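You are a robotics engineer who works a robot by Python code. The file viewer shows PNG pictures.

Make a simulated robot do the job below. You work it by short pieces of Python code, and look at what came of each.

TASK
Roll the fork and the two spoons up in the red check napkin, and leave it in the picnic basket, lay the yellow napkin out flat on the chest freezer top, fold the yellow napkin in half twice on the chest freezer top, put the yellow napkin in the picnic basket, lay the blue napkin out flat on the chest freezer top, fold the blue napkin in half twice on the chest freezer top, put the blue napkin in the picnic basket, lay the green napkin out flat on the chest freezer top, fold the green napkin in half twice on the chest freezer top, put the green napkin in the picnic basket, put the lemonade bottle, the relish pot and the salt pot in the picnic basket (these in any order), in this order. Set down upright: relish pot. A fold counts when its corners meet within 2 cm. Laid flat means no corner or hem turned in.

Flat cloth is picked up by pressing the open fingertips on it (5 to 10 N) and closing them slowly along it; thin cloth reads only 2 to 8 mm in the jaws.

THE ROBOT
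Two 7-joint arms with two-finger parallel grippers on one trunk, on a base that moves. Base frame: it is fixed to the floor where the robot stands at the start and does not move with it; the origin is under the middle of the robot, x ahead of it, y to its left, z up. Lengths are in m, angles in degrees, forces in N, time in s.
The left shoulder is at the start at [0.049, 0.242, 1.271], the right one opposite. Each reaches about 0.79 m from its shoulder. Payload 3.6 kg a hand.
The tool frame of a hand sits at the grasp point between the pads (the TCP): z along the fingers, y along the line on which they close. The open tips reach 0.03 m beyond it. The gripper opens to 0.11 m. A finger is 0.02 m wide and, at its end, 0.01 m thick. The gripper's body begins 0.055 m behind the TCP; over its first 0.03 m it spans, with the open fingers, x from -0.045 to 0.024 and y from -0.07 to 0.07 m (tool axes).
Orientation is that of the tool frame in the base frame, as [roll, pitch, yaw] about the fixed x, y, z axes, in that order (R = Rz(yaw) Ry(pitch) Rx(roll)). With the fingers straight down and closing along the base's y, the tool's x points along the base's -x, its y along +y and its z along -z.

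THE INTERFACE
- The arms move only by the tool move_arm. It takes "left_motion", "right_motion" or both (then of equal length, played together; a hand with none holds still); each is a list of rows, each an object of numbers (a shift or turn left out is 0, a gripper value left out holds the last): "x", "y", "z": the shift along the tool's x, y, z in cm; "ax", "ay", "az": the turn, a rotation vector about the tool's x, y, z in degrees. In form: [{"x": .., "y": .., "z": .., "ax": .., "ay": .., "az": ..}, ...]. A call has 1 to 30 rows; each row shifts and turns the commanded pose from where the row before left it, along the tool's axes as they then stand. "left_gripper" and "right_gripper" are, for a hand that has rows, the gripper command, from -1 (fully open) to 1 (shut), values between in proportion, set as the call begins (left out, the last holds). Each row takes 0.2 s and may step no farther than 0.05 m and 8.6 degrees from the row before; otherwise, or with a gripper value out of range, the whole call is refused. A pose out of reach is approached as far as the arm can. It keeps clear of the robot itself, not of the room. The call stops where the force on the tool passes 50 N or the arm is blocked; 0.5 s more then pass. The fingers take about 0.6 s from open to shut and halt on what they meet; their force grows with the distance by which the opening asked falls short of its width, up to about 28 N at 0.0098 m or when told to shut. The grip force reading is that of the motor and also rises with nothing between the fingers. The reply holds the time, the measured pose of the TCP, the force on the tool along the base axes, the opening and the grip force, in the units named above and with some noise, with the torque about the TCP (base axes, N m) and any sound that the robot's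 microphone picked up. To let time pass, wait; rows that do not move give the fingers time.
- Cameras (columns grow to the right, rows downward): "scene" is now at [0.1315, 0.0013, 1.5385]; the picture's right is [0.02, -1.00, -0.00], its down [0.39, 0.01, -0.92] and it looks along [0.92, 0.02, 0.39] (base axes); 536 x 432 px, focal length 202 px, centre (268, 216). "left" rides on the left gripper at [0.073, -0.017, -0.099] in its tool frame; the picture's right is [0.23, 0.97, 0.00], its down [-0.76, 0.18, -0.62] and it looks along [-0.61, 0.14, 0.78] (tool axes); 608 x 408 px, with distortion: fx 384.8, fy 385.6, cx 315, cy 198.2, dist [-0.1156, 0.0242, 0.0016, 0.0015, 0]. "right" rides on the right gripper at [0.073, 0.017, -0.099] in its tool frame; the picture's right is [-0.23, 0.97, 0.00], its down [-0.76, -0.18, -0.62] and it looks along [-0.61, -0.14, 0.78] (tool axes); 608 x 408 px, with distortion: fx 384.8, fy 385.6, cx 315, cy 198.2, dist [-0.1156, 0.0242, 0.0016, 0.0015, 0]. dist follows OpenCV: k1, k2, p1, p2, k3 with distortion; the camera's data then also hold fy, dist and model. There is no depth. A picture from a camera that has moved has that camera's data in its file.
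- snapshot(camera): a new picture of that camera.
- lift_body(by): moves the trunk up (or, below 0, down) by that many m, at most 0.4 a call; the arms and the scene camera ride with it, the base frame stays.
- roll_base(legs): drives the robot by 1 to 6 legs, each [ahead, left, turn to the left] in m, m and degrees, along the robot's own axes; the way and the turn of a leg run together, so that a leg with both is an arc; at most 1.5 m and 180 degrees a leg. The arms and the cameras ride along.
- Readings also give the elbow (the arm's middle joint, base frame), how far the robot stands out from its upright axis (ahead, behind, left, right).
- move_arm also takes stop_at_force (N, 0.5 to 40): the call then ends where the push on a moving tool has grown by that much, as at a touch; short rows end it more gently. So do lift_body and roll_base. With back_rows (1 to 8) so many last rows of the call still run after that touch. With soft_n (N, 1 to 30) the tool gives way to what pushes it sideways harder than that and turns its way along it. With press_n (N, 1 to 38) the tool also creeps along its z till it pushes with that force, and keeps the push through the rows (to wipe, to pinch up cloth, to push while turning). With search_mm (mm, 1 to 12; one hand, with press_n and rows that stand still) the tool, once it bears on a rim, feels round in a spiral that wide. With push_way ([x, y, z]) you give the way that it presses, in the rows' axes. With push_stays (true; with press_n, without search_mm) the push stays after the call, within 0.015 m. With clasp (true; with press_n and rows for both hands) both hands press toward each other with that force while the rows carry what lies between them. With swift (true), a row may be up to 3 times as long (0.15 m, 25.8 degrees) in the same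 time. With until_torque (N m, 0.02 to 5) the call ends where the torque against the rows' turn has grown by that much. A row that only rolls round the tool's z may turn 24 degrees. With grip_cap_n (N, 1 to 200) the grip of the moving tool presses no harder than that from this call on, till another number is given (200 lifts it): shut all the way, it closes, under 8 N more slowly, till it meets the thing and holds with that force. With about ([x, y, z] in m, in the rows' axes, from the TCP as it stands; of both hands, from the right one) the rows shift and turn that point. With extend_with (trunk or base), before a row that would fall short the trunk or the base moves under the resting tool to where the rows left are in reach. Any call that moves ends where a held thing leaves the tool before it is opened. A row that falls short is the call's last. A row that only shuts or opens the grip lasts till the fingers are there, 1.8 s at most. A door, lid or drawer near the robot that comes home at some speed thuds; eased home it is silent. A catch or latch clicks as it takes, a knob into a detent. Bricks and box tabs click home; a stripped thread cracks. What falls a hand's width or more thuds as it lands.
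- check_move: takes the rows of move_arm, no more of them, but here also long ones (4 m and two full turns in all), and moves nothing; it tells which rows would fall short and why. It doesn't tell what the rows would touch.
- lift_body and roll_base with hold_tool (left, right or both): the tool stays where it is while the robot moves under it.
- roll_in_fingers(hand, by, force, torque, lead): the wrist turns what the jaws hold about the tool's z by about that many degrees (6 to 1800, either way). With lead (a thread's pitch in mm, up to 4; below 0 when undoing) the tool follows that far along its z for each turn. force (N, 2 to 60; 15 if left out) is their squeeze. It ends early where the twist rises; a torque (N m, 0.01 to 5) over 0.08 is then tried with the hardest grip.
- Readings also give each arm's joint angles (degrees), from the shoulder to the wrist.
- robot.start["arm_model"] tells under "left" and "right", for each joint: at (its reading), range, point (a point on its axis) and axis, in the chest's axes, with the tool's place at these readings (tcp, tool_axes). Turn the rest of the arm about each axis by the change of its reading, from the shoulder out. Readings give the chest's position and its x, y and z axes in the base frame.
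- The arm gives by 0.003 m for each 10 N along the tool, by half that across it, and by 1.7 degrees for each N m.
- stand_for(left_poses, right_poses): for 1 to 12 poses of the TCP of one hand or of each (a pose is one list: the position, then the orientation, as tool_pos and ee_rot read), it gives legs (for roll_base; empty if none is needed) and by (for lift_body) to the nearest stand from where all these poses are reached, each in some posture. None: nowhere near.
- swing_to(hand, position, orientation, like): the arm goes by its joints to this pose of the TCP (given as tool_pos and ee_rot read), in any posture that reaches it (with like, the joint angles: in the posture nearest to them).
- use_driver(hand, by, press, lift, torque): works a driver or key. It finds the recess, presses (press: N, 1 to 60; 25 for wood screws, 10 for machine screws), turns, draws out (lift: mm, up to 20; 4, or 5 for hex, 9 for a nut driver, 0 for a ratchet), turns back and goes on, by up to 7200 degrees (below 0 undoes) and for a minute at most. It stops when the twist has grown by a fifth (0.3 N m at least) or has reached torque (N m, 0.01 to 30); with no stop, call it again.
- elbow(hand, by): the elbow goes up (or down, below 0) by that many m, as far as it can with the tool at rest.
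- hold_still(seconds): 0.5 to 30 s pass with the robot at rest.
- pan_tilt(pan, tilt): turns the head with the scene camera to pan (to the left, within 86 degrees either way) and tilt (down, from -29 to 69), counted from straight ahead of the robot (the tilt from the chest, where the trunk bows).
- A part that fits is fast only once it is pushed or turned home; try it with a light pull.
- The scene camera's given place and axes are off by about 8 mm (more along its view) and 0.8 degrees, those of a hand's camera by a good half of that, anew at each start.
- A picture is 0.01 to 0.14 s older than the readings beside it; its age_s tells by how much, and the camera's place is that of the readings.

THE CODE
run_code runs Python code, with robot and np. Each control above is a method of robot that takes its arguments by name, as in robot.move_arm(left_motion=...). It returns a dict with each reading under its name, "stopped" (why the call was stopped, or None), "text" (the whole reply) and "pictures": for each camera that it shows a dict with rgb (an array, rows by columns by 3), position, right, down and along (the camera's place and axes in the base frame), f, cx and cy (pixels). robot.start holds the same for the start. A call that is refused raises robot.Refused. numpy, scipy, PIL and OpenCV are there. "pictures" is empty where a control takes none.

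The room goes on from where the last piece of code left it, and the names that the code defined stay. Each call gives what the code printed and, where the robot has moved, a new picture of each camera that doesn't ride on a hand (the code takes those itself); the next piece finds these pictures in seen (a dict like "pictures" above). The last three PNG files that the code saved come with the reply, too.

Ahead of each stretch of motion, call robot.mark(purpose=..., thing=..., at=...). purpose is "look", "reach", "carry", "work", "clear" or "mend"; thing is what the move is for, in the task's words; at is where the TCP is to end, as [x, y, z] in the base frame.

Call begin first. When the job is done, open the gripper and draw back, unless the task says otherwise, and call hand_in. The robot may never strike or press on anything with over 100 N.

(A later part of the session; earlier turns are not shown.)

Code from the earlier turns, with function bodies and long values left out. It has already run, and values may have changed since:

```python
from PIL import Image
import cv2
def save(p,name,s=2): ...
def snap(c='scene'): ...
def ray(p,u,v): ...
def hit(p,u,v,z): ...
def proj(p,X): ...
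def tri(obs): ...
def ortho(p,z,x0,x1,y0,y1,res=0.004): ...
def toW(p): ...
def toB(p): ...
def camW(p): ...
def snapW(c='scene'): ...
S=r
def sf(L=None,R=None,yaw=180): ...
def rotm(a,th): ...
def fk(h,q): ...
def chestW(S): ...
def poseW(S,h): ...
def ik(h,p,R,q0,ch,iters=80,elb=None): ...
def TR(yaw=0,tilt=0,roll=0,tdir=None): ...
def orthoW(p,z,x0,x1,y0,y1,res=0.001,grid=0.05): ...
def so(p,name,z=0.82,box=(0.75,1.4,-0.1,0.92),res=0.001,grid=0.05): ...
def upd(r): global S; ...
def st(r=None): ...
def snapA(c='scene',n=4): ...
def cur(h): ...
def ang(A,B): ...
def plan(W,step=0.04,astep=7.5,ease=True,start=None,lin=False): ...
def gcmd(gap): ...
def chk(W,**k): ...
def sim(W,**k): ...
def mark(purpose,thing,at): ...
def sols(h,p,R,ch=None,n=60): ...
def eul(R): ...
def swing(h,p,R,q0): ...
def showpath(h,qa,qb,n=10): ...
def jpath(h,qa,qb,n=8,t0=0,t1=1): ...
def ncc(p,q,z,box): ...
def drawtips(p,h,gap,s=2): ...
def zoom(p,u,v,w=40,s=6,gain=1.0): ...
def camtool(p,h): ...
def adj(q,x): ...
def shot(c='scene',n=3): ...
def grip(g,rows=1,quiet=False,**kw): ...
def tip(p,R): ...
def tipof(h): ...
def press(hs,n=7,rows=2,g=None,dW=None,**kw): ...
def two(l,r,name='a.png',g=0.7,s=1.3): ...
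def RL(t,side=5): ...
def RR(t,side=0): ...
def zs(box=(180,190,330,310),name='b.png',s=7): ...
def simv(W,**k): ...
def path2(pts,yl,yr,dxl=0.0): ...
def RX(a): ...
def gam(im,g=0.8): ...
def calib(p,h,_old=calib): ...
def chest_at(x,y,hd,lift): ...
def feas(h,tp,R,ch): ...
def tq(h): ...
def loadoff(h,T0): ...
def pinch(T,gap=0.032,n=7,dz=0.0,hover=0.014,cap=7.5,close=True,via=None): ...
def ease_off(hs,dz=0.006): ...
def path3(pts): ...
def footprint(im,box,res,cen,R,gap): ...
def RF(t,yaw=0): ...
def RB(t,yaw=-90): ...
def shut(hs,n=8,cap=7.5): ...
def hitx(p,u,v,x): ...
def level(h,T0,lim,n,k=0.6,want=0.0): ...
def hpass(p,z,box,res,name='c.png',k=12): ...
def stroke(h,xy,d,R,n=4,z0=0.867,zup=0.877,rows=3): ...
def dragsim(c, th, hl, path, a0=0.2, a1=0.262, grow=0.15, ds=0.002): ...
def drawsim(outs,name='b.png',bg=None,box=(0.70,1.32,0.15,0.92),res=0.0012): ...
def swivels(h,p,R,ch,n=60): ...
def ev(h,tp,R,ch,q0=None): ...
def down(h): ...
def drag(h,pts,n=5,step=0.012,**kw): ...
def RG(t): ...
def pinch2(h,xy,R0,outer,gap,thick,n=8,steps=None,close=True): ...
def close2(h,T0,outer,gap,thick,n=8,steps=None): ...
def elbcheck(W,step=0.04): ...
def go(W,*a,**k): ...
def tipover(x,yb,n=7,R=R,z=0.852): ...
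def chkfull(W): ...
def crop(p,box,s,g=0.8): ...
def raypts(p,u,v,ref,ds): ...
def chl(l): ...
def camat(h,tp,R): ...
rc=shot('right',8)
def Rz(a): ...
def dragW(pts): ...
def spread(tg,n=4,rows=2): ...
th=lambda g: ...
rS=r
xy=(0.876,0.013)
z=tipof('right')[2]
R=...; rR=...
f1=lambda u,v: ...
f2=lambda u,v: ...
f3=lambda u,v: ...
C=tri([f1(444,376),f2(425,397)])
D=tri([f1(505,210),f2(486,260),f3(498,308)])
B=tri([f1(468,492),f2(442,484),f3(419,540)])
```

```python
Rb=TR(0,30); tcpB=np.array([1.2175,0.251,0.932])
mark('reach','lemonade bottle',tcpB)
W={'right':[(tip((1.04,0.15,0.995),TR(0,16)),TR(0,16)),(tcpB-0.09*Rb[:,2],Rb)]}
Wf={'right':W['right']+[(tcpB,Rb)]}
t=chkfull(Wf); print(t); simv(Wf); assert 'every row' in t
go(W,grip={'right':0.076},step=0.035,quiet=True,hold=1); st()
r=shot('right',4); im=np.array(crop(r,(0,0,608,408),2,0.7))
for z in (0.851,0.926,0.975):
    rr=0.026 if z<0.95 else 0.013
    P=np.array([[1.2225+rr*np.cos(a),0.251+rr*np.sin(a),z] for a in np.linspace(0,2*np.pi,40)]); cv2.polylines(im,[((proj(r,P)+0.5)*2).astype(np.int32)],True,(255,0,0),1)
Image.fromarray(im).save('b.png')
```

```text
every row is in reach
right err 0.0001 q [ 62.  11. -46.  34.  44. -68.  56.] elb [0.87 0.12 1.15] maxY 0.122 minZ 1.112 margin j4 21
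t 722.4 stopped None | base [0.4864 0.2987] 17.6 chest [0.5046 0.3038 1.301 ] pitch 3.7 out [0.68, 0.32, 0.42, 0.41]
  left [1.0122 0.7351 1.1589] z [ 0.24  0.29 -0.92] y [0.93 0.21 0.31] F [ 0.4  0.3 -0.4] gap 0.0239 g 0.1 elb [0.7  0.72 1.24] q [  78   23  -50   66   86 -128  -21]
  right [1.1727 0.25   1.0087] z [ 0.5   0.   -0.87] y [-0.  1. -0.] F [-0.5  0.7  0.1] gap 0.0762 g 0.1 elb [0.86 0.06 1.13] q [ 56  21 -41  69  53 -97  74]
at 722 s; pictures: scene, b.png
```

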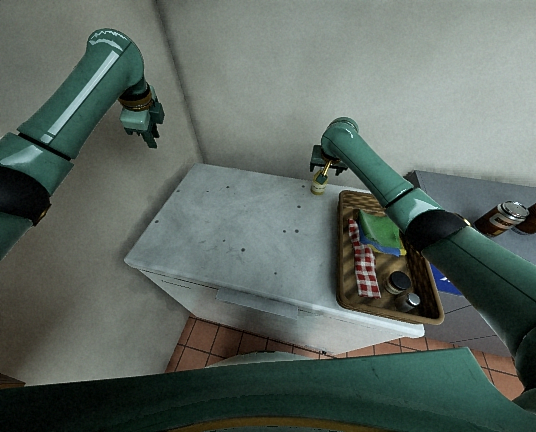

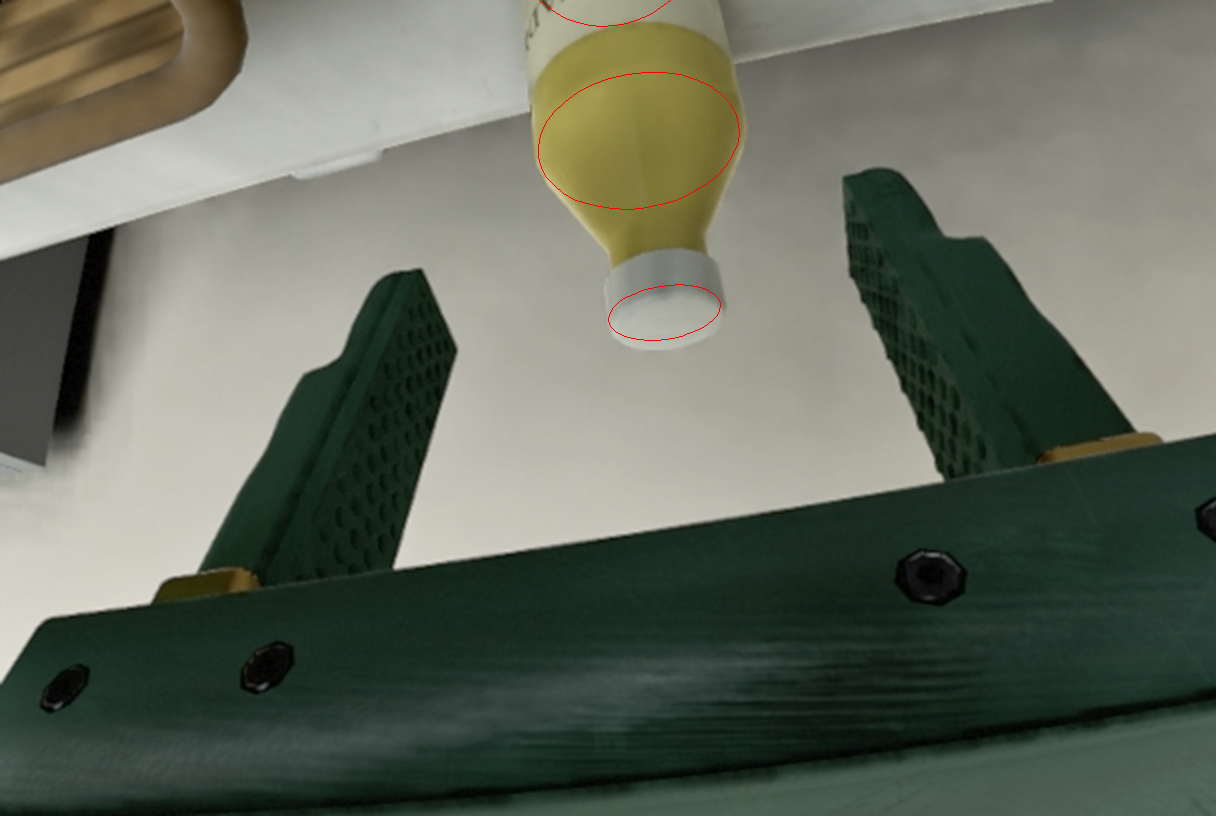

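```python
go({'right':[(tcpB-0.03*Rb[:,2],Rb),(tcpB,Rb)]},step=0.018,quiet=True,hold=1); print(toW(S['right_contact_force']).round(1))
grip({'right':0.0},rows=1,grip_cap_n=22)
r=shot('right',2); crop(r,(0,0,608,408),2,0.7).save('c.png')
assert 0.045<S['right_finger_gap']<0.06
tcpP=np.array([0.932,0.011,0.9415])
mark('carry','lemonade bottle',tcpP)
W={'right':[(tcpB+[-0.002,0,0.025],Rb),(np.array([1.19,0.235,1.025]),Rb),(np.array([1.06,0.12,1.045]),Rb),(np.array([0.94,0.018,1.025]),Rb),(tcpP+[0,0,0.06],Rb)]}
Wf={'right':W['right']+[(tcpP,Rb)]}
t=chkfull(Wf); print(t); simv(Wf)
if 'every row' in t:
    go(W,step=0.028,quiet=True,hold=1); st()
    r=shot('right',4); im=np.array(crop(r,(0,0,608,408),2,0.7))
    P=np.array([[0.937+0.0275*np.cos(a),0.011+0.0275*np.sin(a),0.861] for a in np.linspace(0,2*np.pi,40)]); cv2.polylines(im,[((proj(r,P)+0.5)*2).astype(np.int32)],True,(255,0,0),1)
    Image.fromarray(im).save('b.png'); q=zs((335,195,465,330),'a.png',7)
```

```text
[0.1 0.6 0. ]
t 725.9 stopped None | base [0.4864 0.2987] 17.6 chest [0.5046 0.3038 1.301 ] pitch 3.7 out [0.72, 0.32, 0.42, 0.36]
  left [1.0122 0.7351 1.159 ] z [ 0.25  0.29 -0.92] y [0.92 0.21 0.31] F [ 0.6  0.4 -0.3] gap 0.0239 g 0.1 elb [0.7  0.72 1.24] q [  78   23  -50   66   86 -128  -21]
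  right [1.2181 0.251  0.9331] z [ 0.5  -0.   -0.87] y [0. 1. 0.] F [0.8 0.5 1.2] gap 0.0546 g 22.6 elb [0.87 0.12 1.16] q [ 62  12 -46  35  44 -68  56]
every row is in reach
right err 0.0001 q [-22.  67.  -4. 128.  47. -75.  84.] elb [ 0.65 -0.2   1.18] maxY 0.111 minZ 1.115 margin j4 8
t 729.9 stopped None | base [0.4864 0.2987] 17.6 chest [0.5047 0.3031 1.3009] pitch 3.7 out [0.67, 0.32, 0.42, 0.62]
  left [1.012  0.7346 1.1593] z [ 0.25  0.29 -0.92] y [0.92 0.21 0.31] F [ 0.5  0.7 -0.5] gap 0.0239 g 0.1 elb [0.7  0.72 1.24] q [  78   23  -50   66   86 -128  -21]
  right [0.9321 0.0102 1.0006] z [ 0.5  -0.   -0.87] y [ 0.  1. -0.] F [-0.2  0.4 -2.3] gap 0.0546 g 22.9 elb [ 0.72 -0.21  1.32] q [-12  96 -20 135  49 -64 105]
at 730 s; pictures: scene, c.png, b.png, a.png
```

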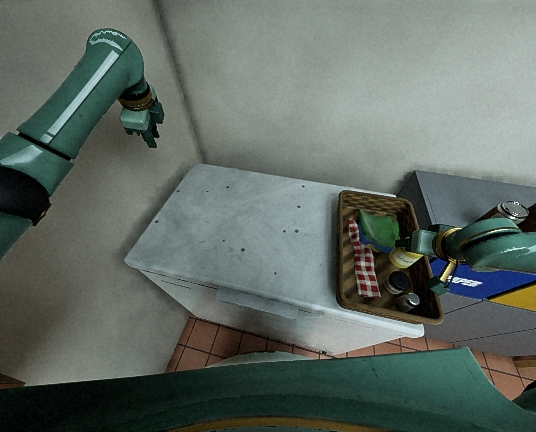

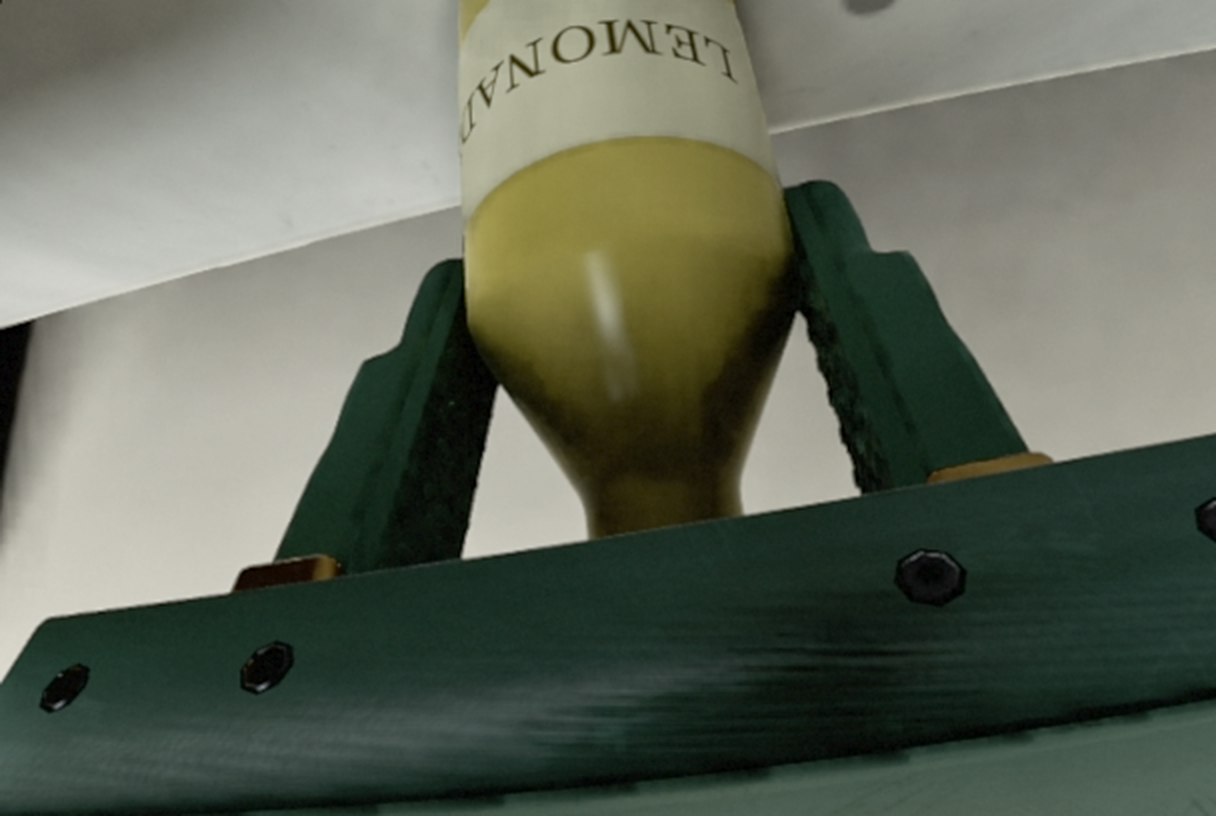

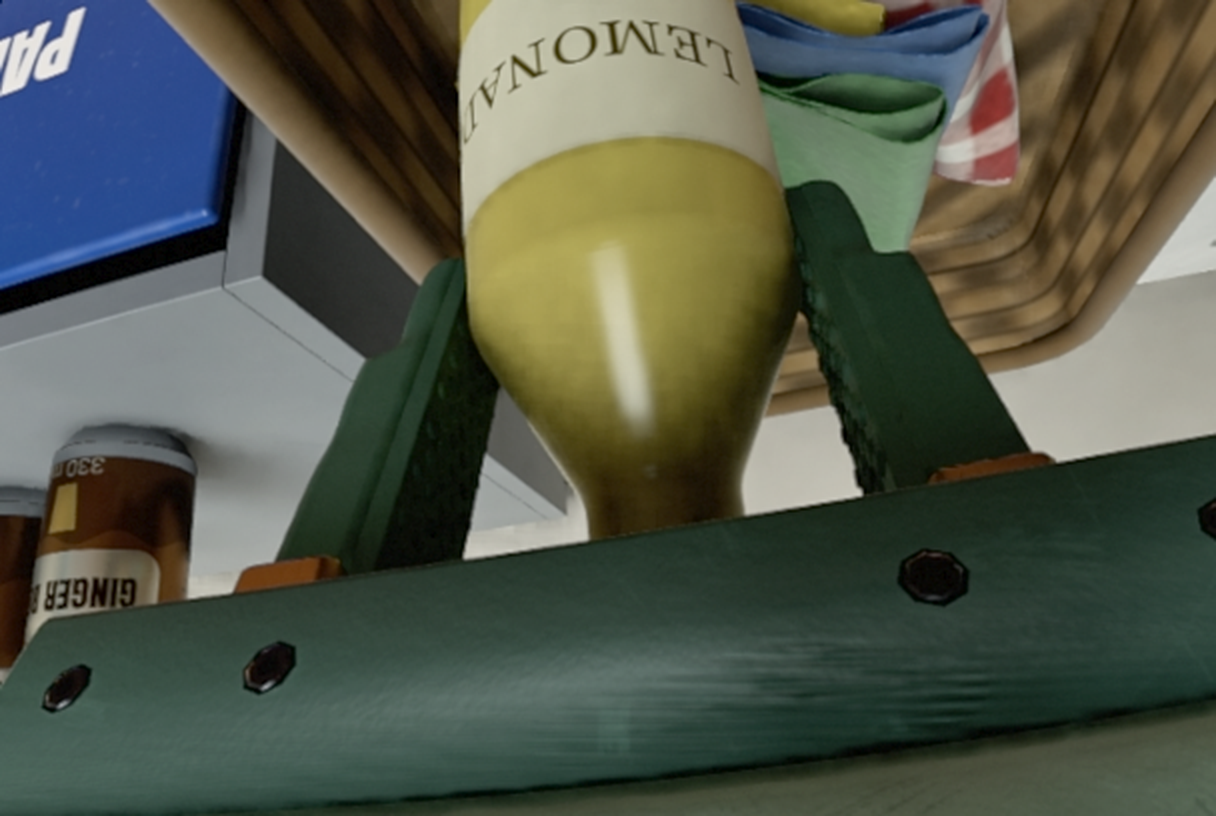

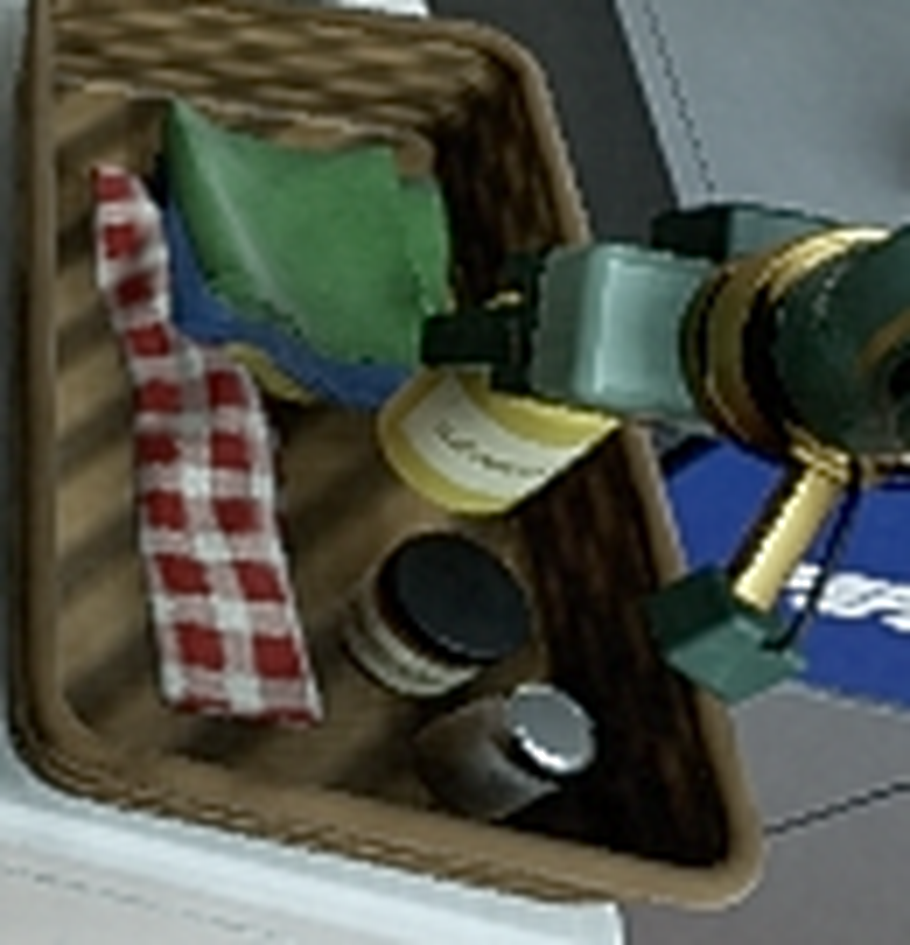

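```python
st()
print(cur('right'))
print(tcpP)
import inspect
```

```text
t 729.9 stopped None | base [0.4864 0.2987] 17.6 chest [0.5047 0.3031 1.3009] pitch 3.7 out [0.67, 0.32, 0.42, 0.62]
  left [1.012  0.7346 1.1593] z [ 0.25  0.29 -0.92] y [0.92 0.21 0.31] F [ 0.5  0.7 -0.5] gap 0.0239 g 0.1 elb [0.7  0.72 1.24] q [  78   23  -50   66   86 -128  -21]
  right [0.9321 0.0102 1.0006] z [ 0.5  -0.   -0.87] y [ 0.  1. -0.] F [-0.2  0.4 -2.3] gap 0.0546 g 22.9 elb [ 0.72 -0.21  1.32] q [-12  96 -20 135  49 -64 105]
(array([0.9321, 0.0102, 1.0006]), array([[-0.8652,  0.0026,  0.5015],
       [ 0.0015,  1.    , -0.0026],
       [-0.5015, -0.0015, -0.8652]]))
[0.932  0.011  0.9415]
at 730 s; pictures: none, as the robot has not moved
```

```python
q=zs((320,150,480,330),'b.png',5)
qr=shot('right',3); Image.fromarray(qr['rgb'].astype(np.uint8)).resize((1216,816),Image.LANCZOS).save('r.png')
for Wp in [{'right':[(tcpP,Rb),(tcpP+np.array([-0.02,0,0.04]),Rb),(tcpP+np.array([-0.02,0,0.09]),Rb)]},
           {'right':[(tcpP,Rb),(tcpP+np.array([0,0,0.09]),Rb),(tcpP+np.array([0.0,0,0.16]),Rb)]},
           {'right':[(tcpP,Rb),(tcpP+np.array([0,0,0.09]),Rb),(tcpP+np.array([0.04,0.05,0.18]),Rb)]}]:
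    print(chkfull(Wp))
```

```text
every row is in reach
every row is in reach
every row is in reach
at 730 s; pictures: scene, b.png, r.png
```

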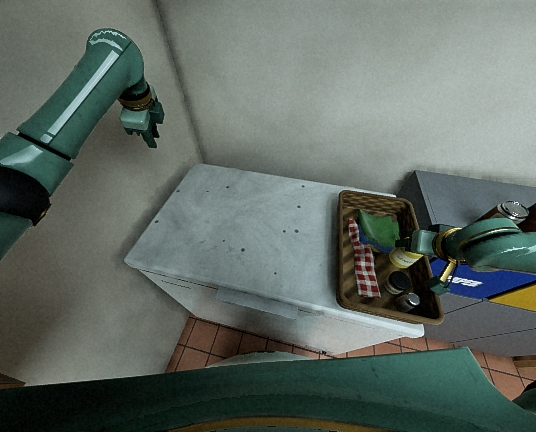

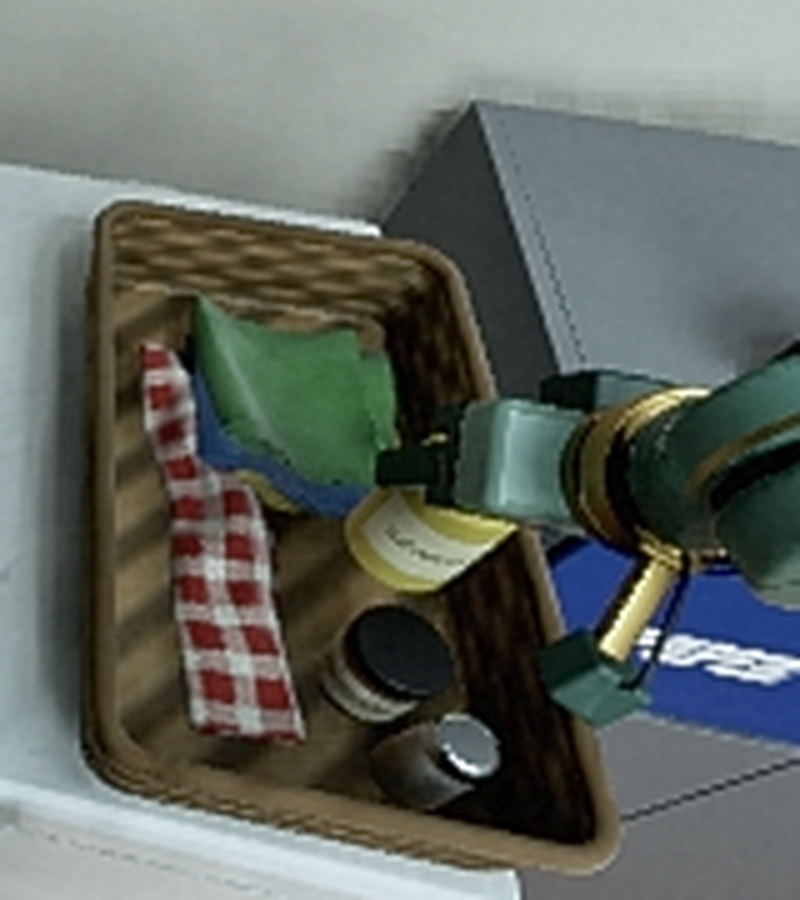

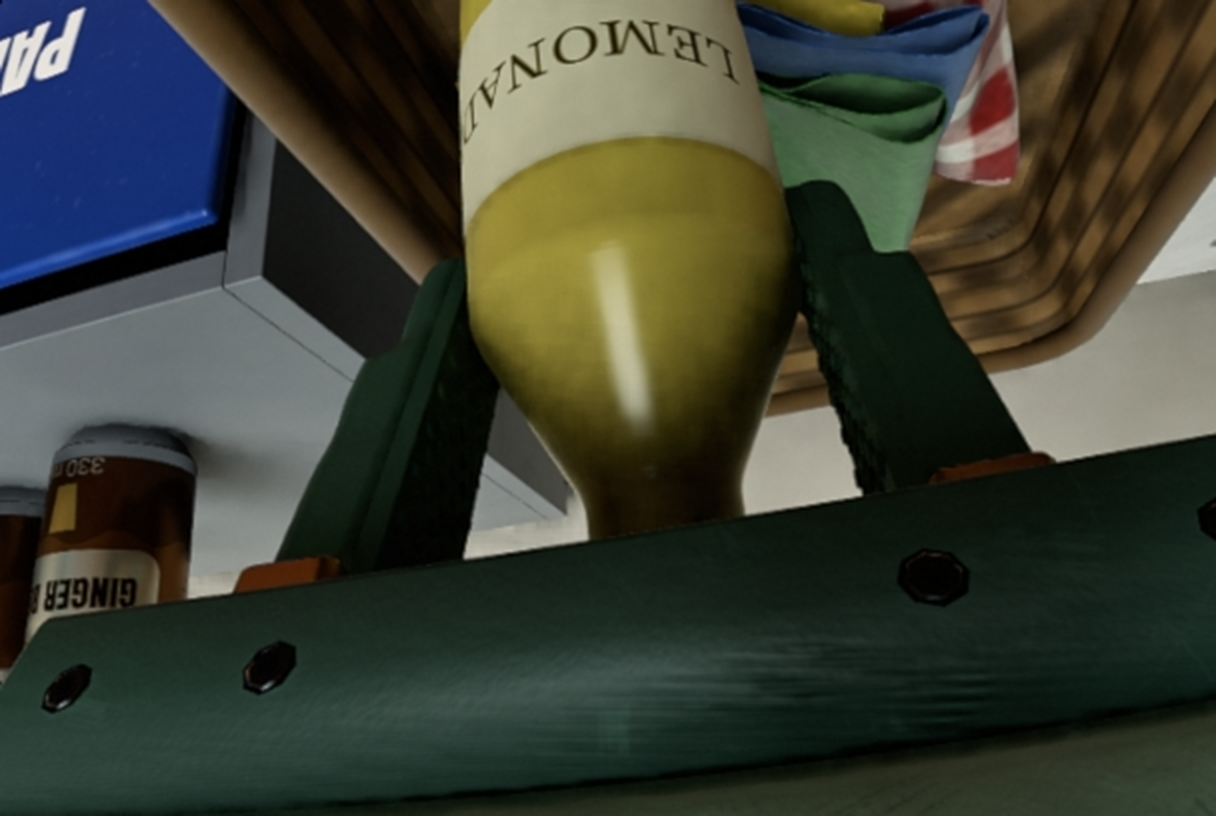

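```python
mark('carry','lemonade bottle',tcpP)
go({'right':[(tcpP+np.array([0,0,0.009]),Rb)]},step=0.015,stop_at_force=8)
if S['stopped'] is None:
    go({'right':[(tcpP-np.array([0,0,0.005]),Rb)]},step=0.004,stop_at_force=3)
q=zs((320,150,480,330),'b.png',5)
qr=shot('right',3); Image.fromarray(qr['rgb'].astype(np.uint8)).resize((1216,816),Image.LANCZOS).save('r.png')
```

```text
t 732.4 stopped None | base [0.4864 0.2987] 17.6 chest [0.5047 0.3035 1.3009] pitch 3.7 out [0.67, 0.32, 0.42, 0.62]
  left [1.0121 0.7349 1.1589] z [ 0.25  0.29 -0.92] y [0.92 0.21 0.31] F [ 0.4  0.3 -0.4] gap 0.0239 g 0.1 elb [0.7  0.72 1.24] q [  78   23  -50   66   86 -128  -21]
  right [0.9321 0.0119 0.9512] z [ 0.5  -0.   -0.87] y [-0.  1. -0.] F [-0.3  0.6 -2.4] gap 0.0546 g 23.0 elb [ 0.7  -0.21  1.24] q [-12  82 -21 129  45 -68  97]
  >> ["stopped in row 4 (right hand): the force on the tool changed by as much as was asked; the commanded pose now lies on the row's line, as far along as the tool got"]
  !! right off by [-0.0007 -0.0005  0.0084]
t 733.7 stopped stopped in row 4 (right hand): the force on the tool changed by as much as was asked; the commanded pose now lies on the row's line, as far along as the tool got | base [0.4864 0.2987] 17.6 chest [0.5044 0.3037 1.3008] pitch 3.7 out [0.67, 0.32, 0.42, 0.62]
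  left [1.0118 0.7351 1.1589] z [ 0.25  0.29 -0.92] y [0.92 0.21 0.31] F [ 0.5  0.4 -0.2] gap 0.0239 g 0.1 elb [0.7  0.72 1.24] q [  78   23  -50   66   86 -128  -21]
  right [0.9313 0.0105 0.9449] z [ 0.5   0.01 -0.87] y [-0.  1.  0.] F [ 0.   0.5 -1.6] gap 0.0546 g 22.9 elb [ 0.7  -0.21  1.24] q [-13  81 -22 128  44 -66  96]
at 734 s; pictures: scene, b.png, r.png
```

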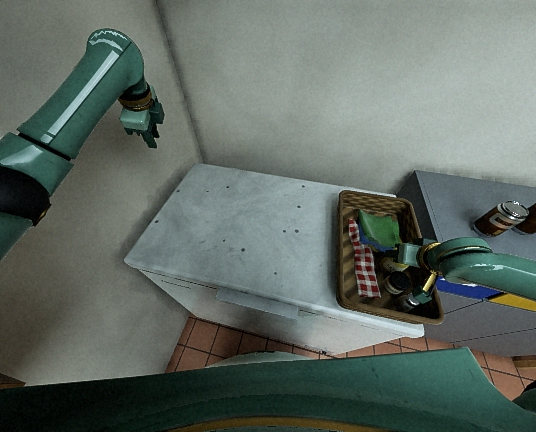

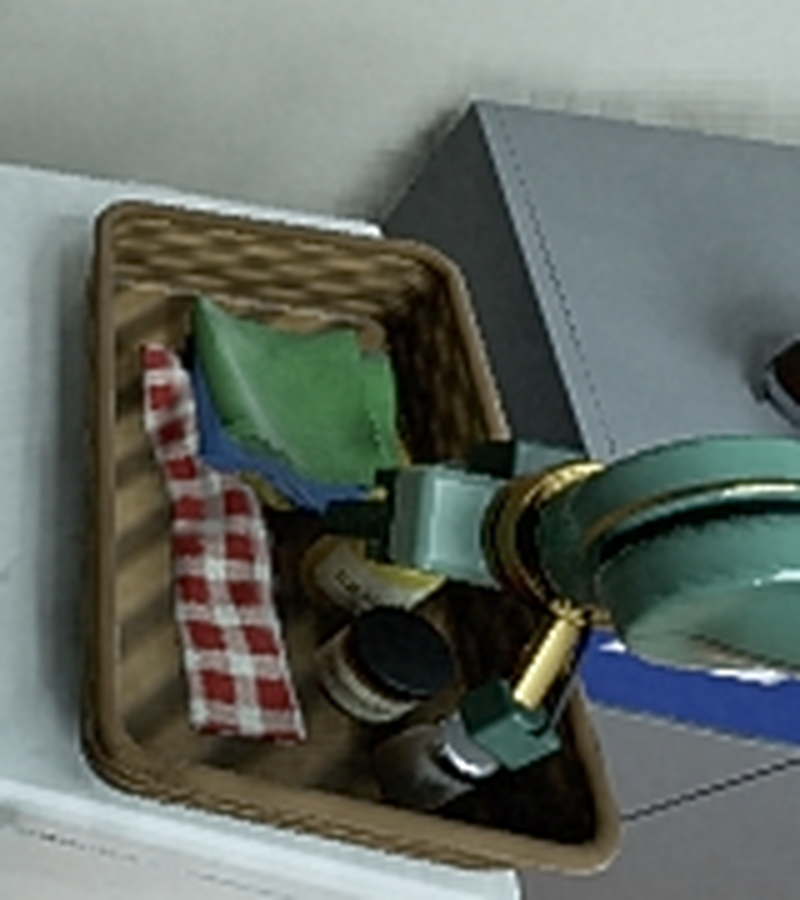

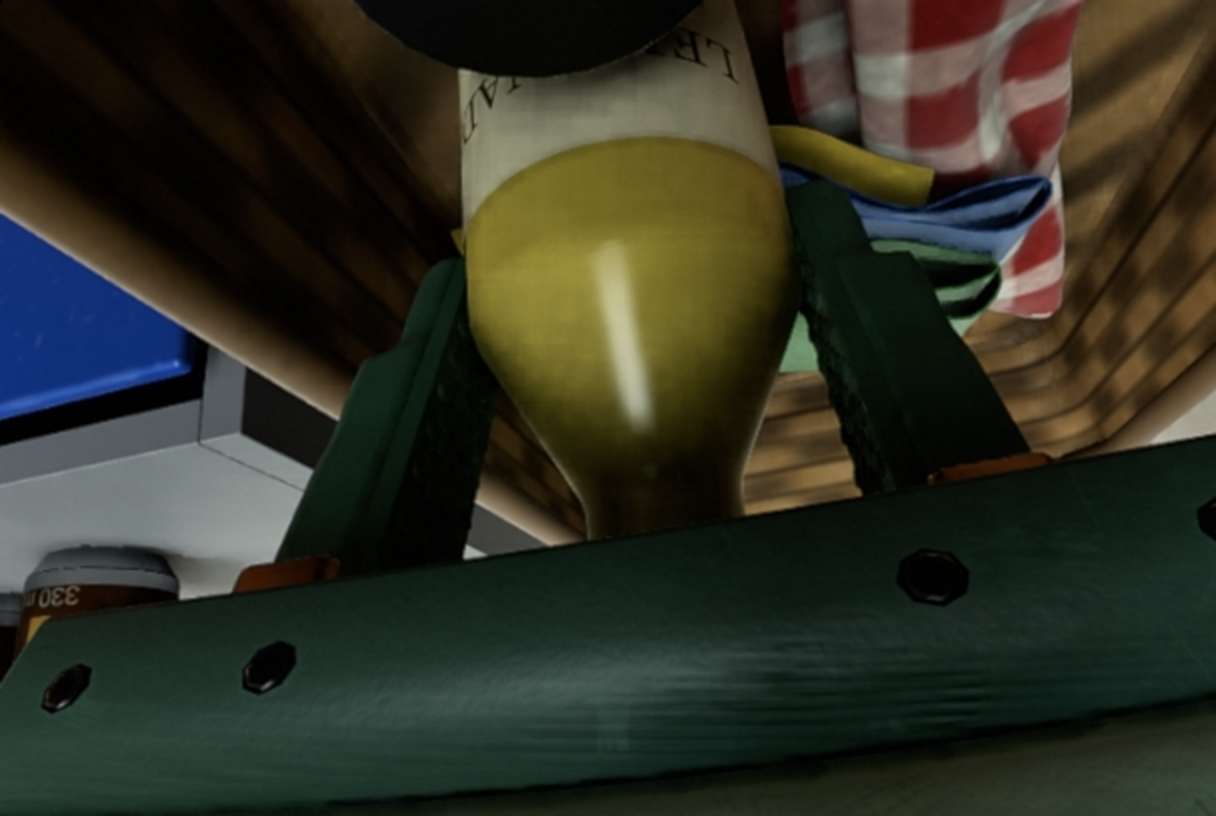

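```python
p,R=cur('right')
go({'right':[(p-np.array([0,0,0.0012]),Rb)]},step=0.004)
```

```text
t 734.2 stopped None | base [0.4864 0.2986] 17.6 chest [0.5044 0.3036 1.3009] pitch 3.7 out [0.67, 0.32, 0.42, 0.62]
  left [1.0119 0.735  1.159 ] z [ 0.25  0.29 -0.92] y [0.92 0.21 0.31] F [0.3 0.3 0. ] gap 0.0239 g 0.0 elb [0.7  0.72 1.24] q [  78   23  -50   66   86 -128  -21]
  right [0.9317 0.0115 0.9447] z [ 0.5  -0.01 -0.87] y [ 0.01  1.   -0.01] F [-0.3  0.3  0.2] gap 0.0546 g 22.9 elb [ 0.7  -0.21  1.23] q [-12  80 -22 129  44 -69  97]
at 734 s; pictures: scene
```

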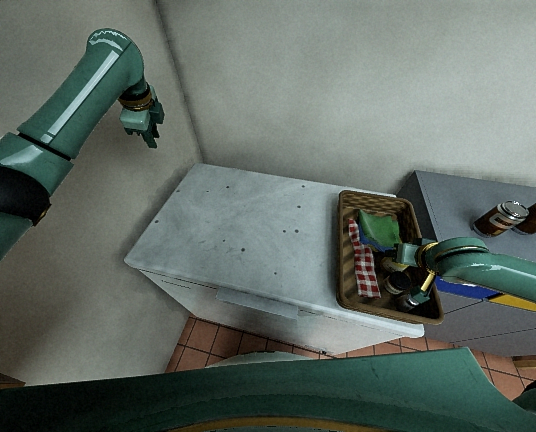

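```python
mark('clear','lemonade bottle',(0.95,0.05,1.13))
grip({'right':0.074},rows=2)
q=zs((320,150,480,330),'b.png',5)
qr=shot('right',3); Image.fromarray(qr['rgb'].astype(np.uint8)).resize((1216,816),Image.LANCZOS).save('r.png')
p,R=cur('right')
Wp={'right':[(p+np.array([-0.012,0,0.03]),Rb),(p+np.array([-0.012,0,0.09]),Rb),(p+np.array([0.02,0.03,0.19]),Rb)]}
print(chkfull(Wp))
print(simv(Wp))
```

```text
t 735.0 stopped None | base [0.4864 0.2987] 17.6 chest [0.5044 0.3036 1.3009] pitch 3.7 out [0.67, 0.32, 0.42, 0.62]
  left [1.0117 0.7351 1.159 ] z [ 0.25  0.29 -0.92] y [0.92 0.21 0.31] F [ 0.3  0.2 -0.2] gap 0.0239 g 0.1 elb [0.7  0.72 1.24] q [  78   23  -50   66   86 -128  -21]
  right [0.9313 0.0113 0.944 ] z [ 0.5  -0.   -0.87] y [0.01 1.   0.  ] F [-0.1  0.6  0.1] gap 0.0735 g 0.0 elb [ 0.7  -0.21  1.23] q [-12  80 -22 128  44 -68  97]
every row is in reach
right err 0.0013 q [ -6. 131. -11. 139.  73. -46. 105.] elb [ 0.73 -0.13  1.49] maxY -0.131 minZ 1.257 margin j4 2
{'right': (0.0012577691474231982, np.float64(-0.13090162333315308))}
at 735 s; pictures: scene, b.png, r.png
```

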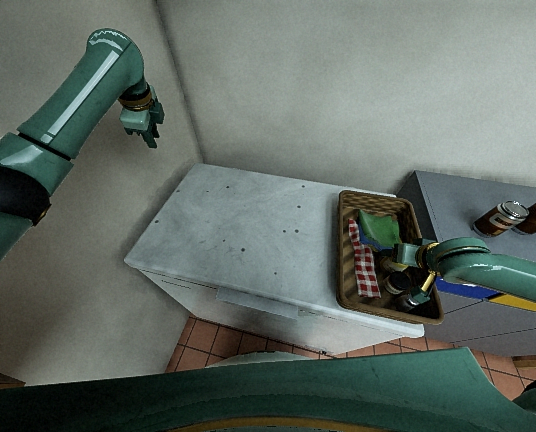

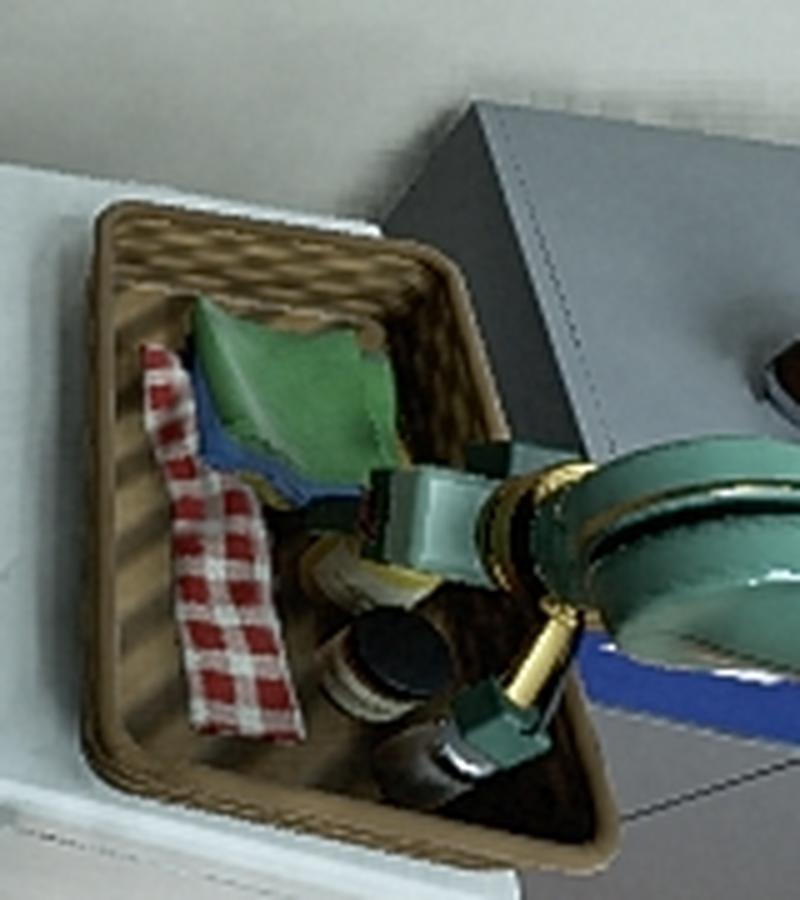

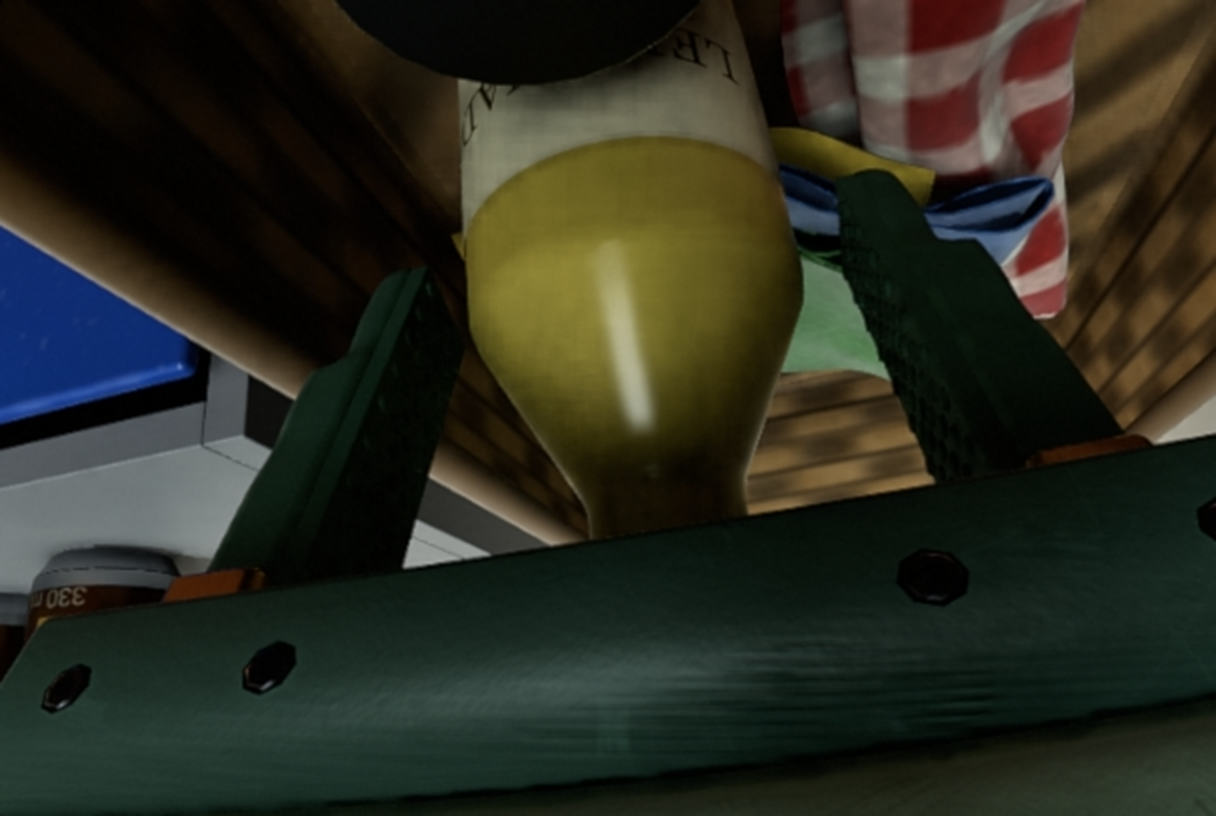

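```python
p,R=cur('right')
for end,tl in [((0.97,0.03,1.15),0),((0.97,0.03,1.15),10),((0.95,0.0,1.14),0),((0.96,-0.03,1.14),5),((0.97,-0.02,1.15),10),((0.99,0.0,1.15),10)]:
    Wp={'right':[(p+np.array([-0.003,0,0.04]),Rb),(p+np.array([0.0,0,0.09]),Rb),(np.array(end),TR(0,tl))]}
    print(end,tl,chkfull(Wp)); simv(Wp)
```

```text
(0.97, 0.03, 1.15) 0 every row is in reach
right err 0.0001 q [-17. 134.   1. 113. 142. -65.  56.] elb [ 0.76 -0.1   1.49] maxY -0.104 minZ 1.255 margin j4 6
(0.97, 0.03, 1.15) 10 every row is in reach
right err 0.0001 q [-11. 134.  -4. 121. 126. -53.  63.] elb [ 0.74 -0.11  1.5 ] maxY -0.112 minZ 1.255 margin j4 6
(0.95, 0.0, 1.14) 0 every row is in reach
right err 0.0001 q [-11. 132.  -8. 117. 138. -62.  53.] elb [ 0.74 -0.12  1.49] maxY -0.121 minZ 1.255 margin j4 6
(0.96, -0.03, 1.14) 5 every row is in reach
right err 0.0001 q [ -6. 131. -15. 117. 133. -57.  49.] elb [ 0.73 -0.13  1.49] maxY -0.130 minZ 1.256 margin j4 6
(0.97, -0.02, 1.15) 10 every row is in reach
right err 0.0001 q [ -5. 132. -14. 118. 129. -52.  51.] elb [ 0.72 -0.13  1.5 ] maxY -0.126 minZ 1.256 margin j4 6
(0.99, 0.0, 1.15) 10 every row is in reach
right err 0.0001 q [-11. 132.  -6. 115. 129. -55.  55.] elb [ 0.74 -0.12  1.49] maxY -0.121 minZ 1.256 margin j4 6
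at 735 s; pictures: scene
```

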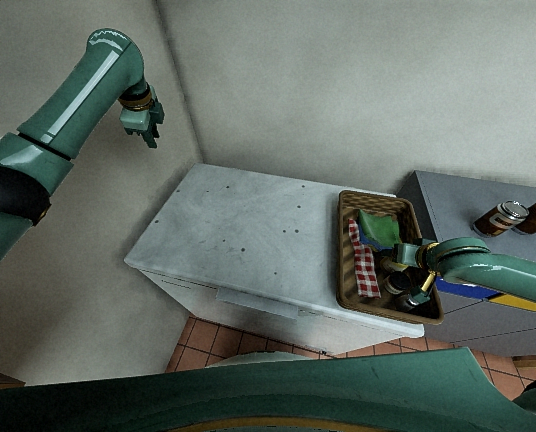

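```python
p,R=cur('right'); pl,Rl=cur('left')
mark('clear','lemonade bottle',(0.955,0.0,1.14))
go({'right':[(p+np.array([-0.003,0,0.04]),Rb),(p+np.array([0.0,0,0.09]),Rb),(np.array([0.955,0.0,1.14]),TR(0,0))],'left':[(pl,Rl)]},grip={'right':0.08,'left':0.11},step=0.025)
q=zs((320,150,480,330),'b.png',5)
qr=shot('right',5); Image.fromarray((255*(qr['rgb']/255.)**0.8).astype(np.uint8)).resize((1216,816),Image.LANCZOS).save('r.png')
```

```text
Traceback (most recent call last):
  File "code169", line 12, in go
    elbcheck(W,k.get('step',0.04)); return _go2(W,*a,**k)
    ~~~~~~~~^^^^^^^^^^^^^^^^^^^^^^
  File "code169", line 3, in elbcheck
    rows,poses=plan(W,step=step)
               ~~~~^^^^^^^^^^^^^
  File "code13", line 16, in plan
    c=[max(max(np.linalg.norm(P_[h][i+1]-P_[h][i])/step,ang(R_[h][i],R_[h][i+1])/astep,1e-3) for h in W) for i in range(n-1)]
       ~~~^^^^^^^^^^^^^^^^^^^^^^^^^^^^^^^^^^^^^^^^^^^^^^^^^^^^^^^^^^^^^^^^^^^^^^^^^^^^^^^^^^^^^^^^^^^^^^
  File "code13", line 16, in <genexpr>
    c=[max(max(np.linalg.norm(P_[h][i+1]-P_[h][i])/step,ang(R_[h][i],R_[h][i+1])/astep,1e-3) for h in W) for i in range(n-1)]
                              ~~~~~^^^^^
IndexError: index 2 is out of bounds for axis 0 with size 2
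at 735 s; pictures: none, as the robot has not moved
```

```python
p,R=cur('right'); pl,Rl=cur('left')
mark('clear','lemonade bottle',(0.955,0.0,1.14))
go({'right':[(p+np.array([-0.003,0,0.04]),Rb),(p+np.array([0.0,0,0.09]),Rb),(np.array([0.955,0.0,1.14]),TR(0,0))],'left':[(pl,Rl)]*3},grip={'right':0.08,'left':0.11},step=0.025)
q=zs((320,150,480,330),'b.png',5)
qr=shot('right',5); Image.fromarray((255*(qr['rgb']/255.)**0.8).astype(np.uint8)).resize((1216,816),Image.LANCZOS).save('r.png')
```

```text
t 737.3 stopped None | base [0.4864 0.2987] 17.6 chest [0.5045 0.3036 1.3009] pitch 3.7 out [0.71, 0.32, 0.42, 0.56]
  left [1.0117 0.7352 1.1589] z [ 0.25  0.29 -0.92] y [0.93 0.21 0.31] F [ 0.1  0.5 -0.2] gap 0.1096 g 0.0 elb [0.7  0.72 1.24] q [  78   23  -50   66   86 -128  -21]
  right [0.9548 0.0007 1.1404] z [ 0. -0. -1.] y [ 0.  1. -0.] F [-0.1  0.2 -0.6] gap 0.0796 g 0.1 elb [ 0.74 -0.13  1.48] q [-11 129  -5 116 137 -65  56]
at 737 s; pictures: scene, b.png, r.png
```

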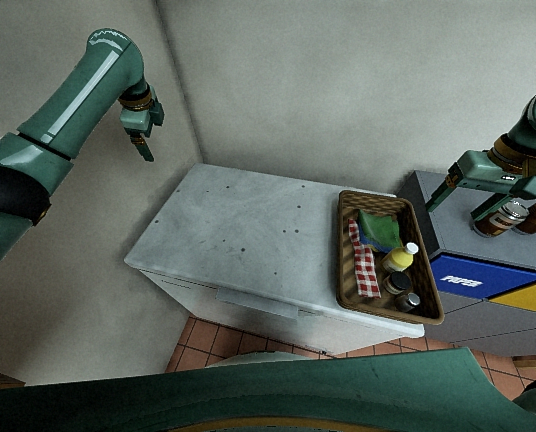

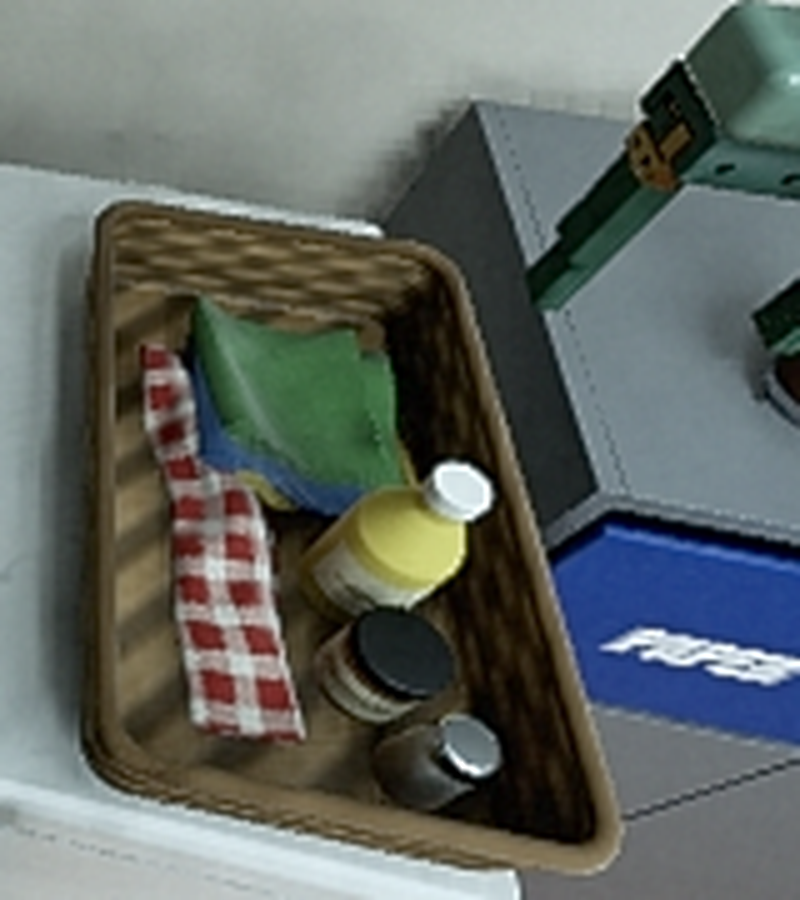

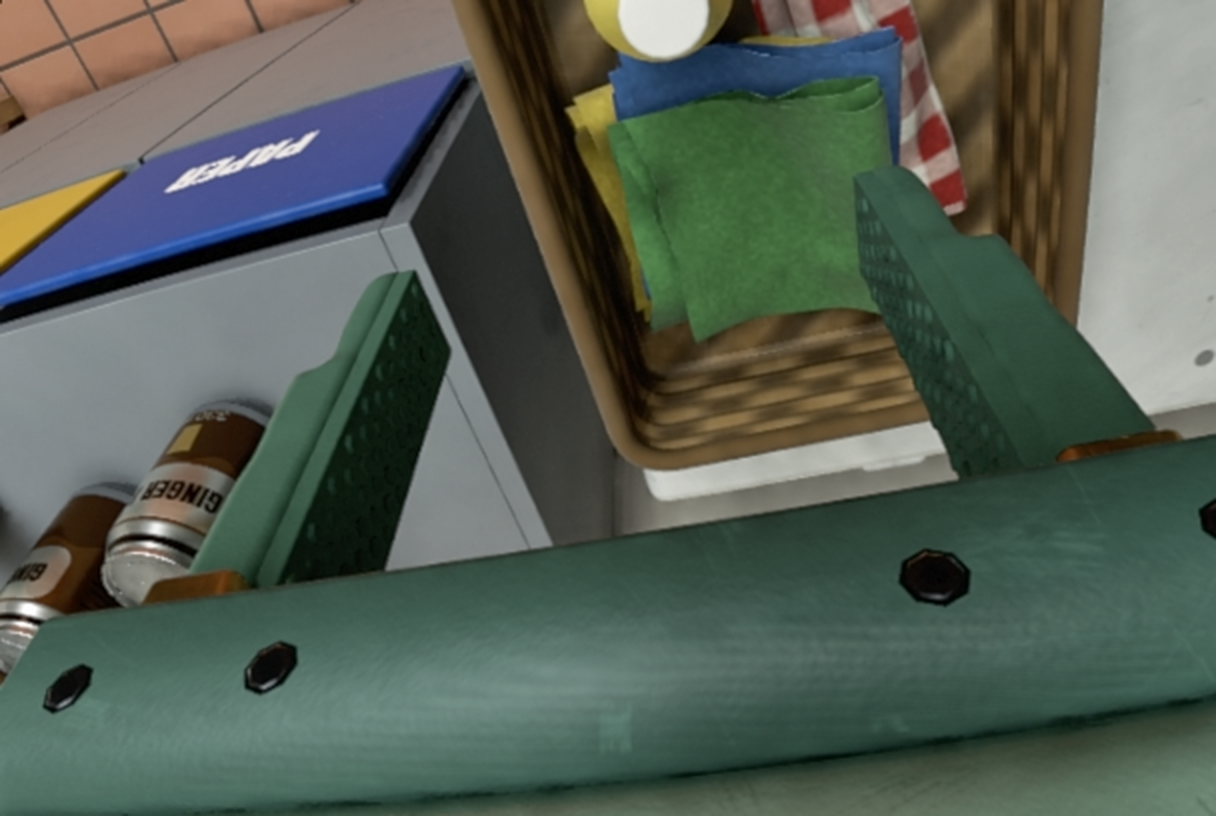

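```python
qr=shot('right',12)
im=Image.fromarray((255*(qr['rgb']/255.)**0.7).astype(np.uint8))
box=(265,0,495,185); c=im.crop(box); c.resize((c.width*6,c.height*6),Image.BICUBIC).save('r.png')
box=(275,15,365,180); c=im.crop(box); c.resize((c.width*8,c.height*8),Image.BICUBIC).save('r2.png')
```

```text
at 737 s; pictures: r.png, r2.png
```

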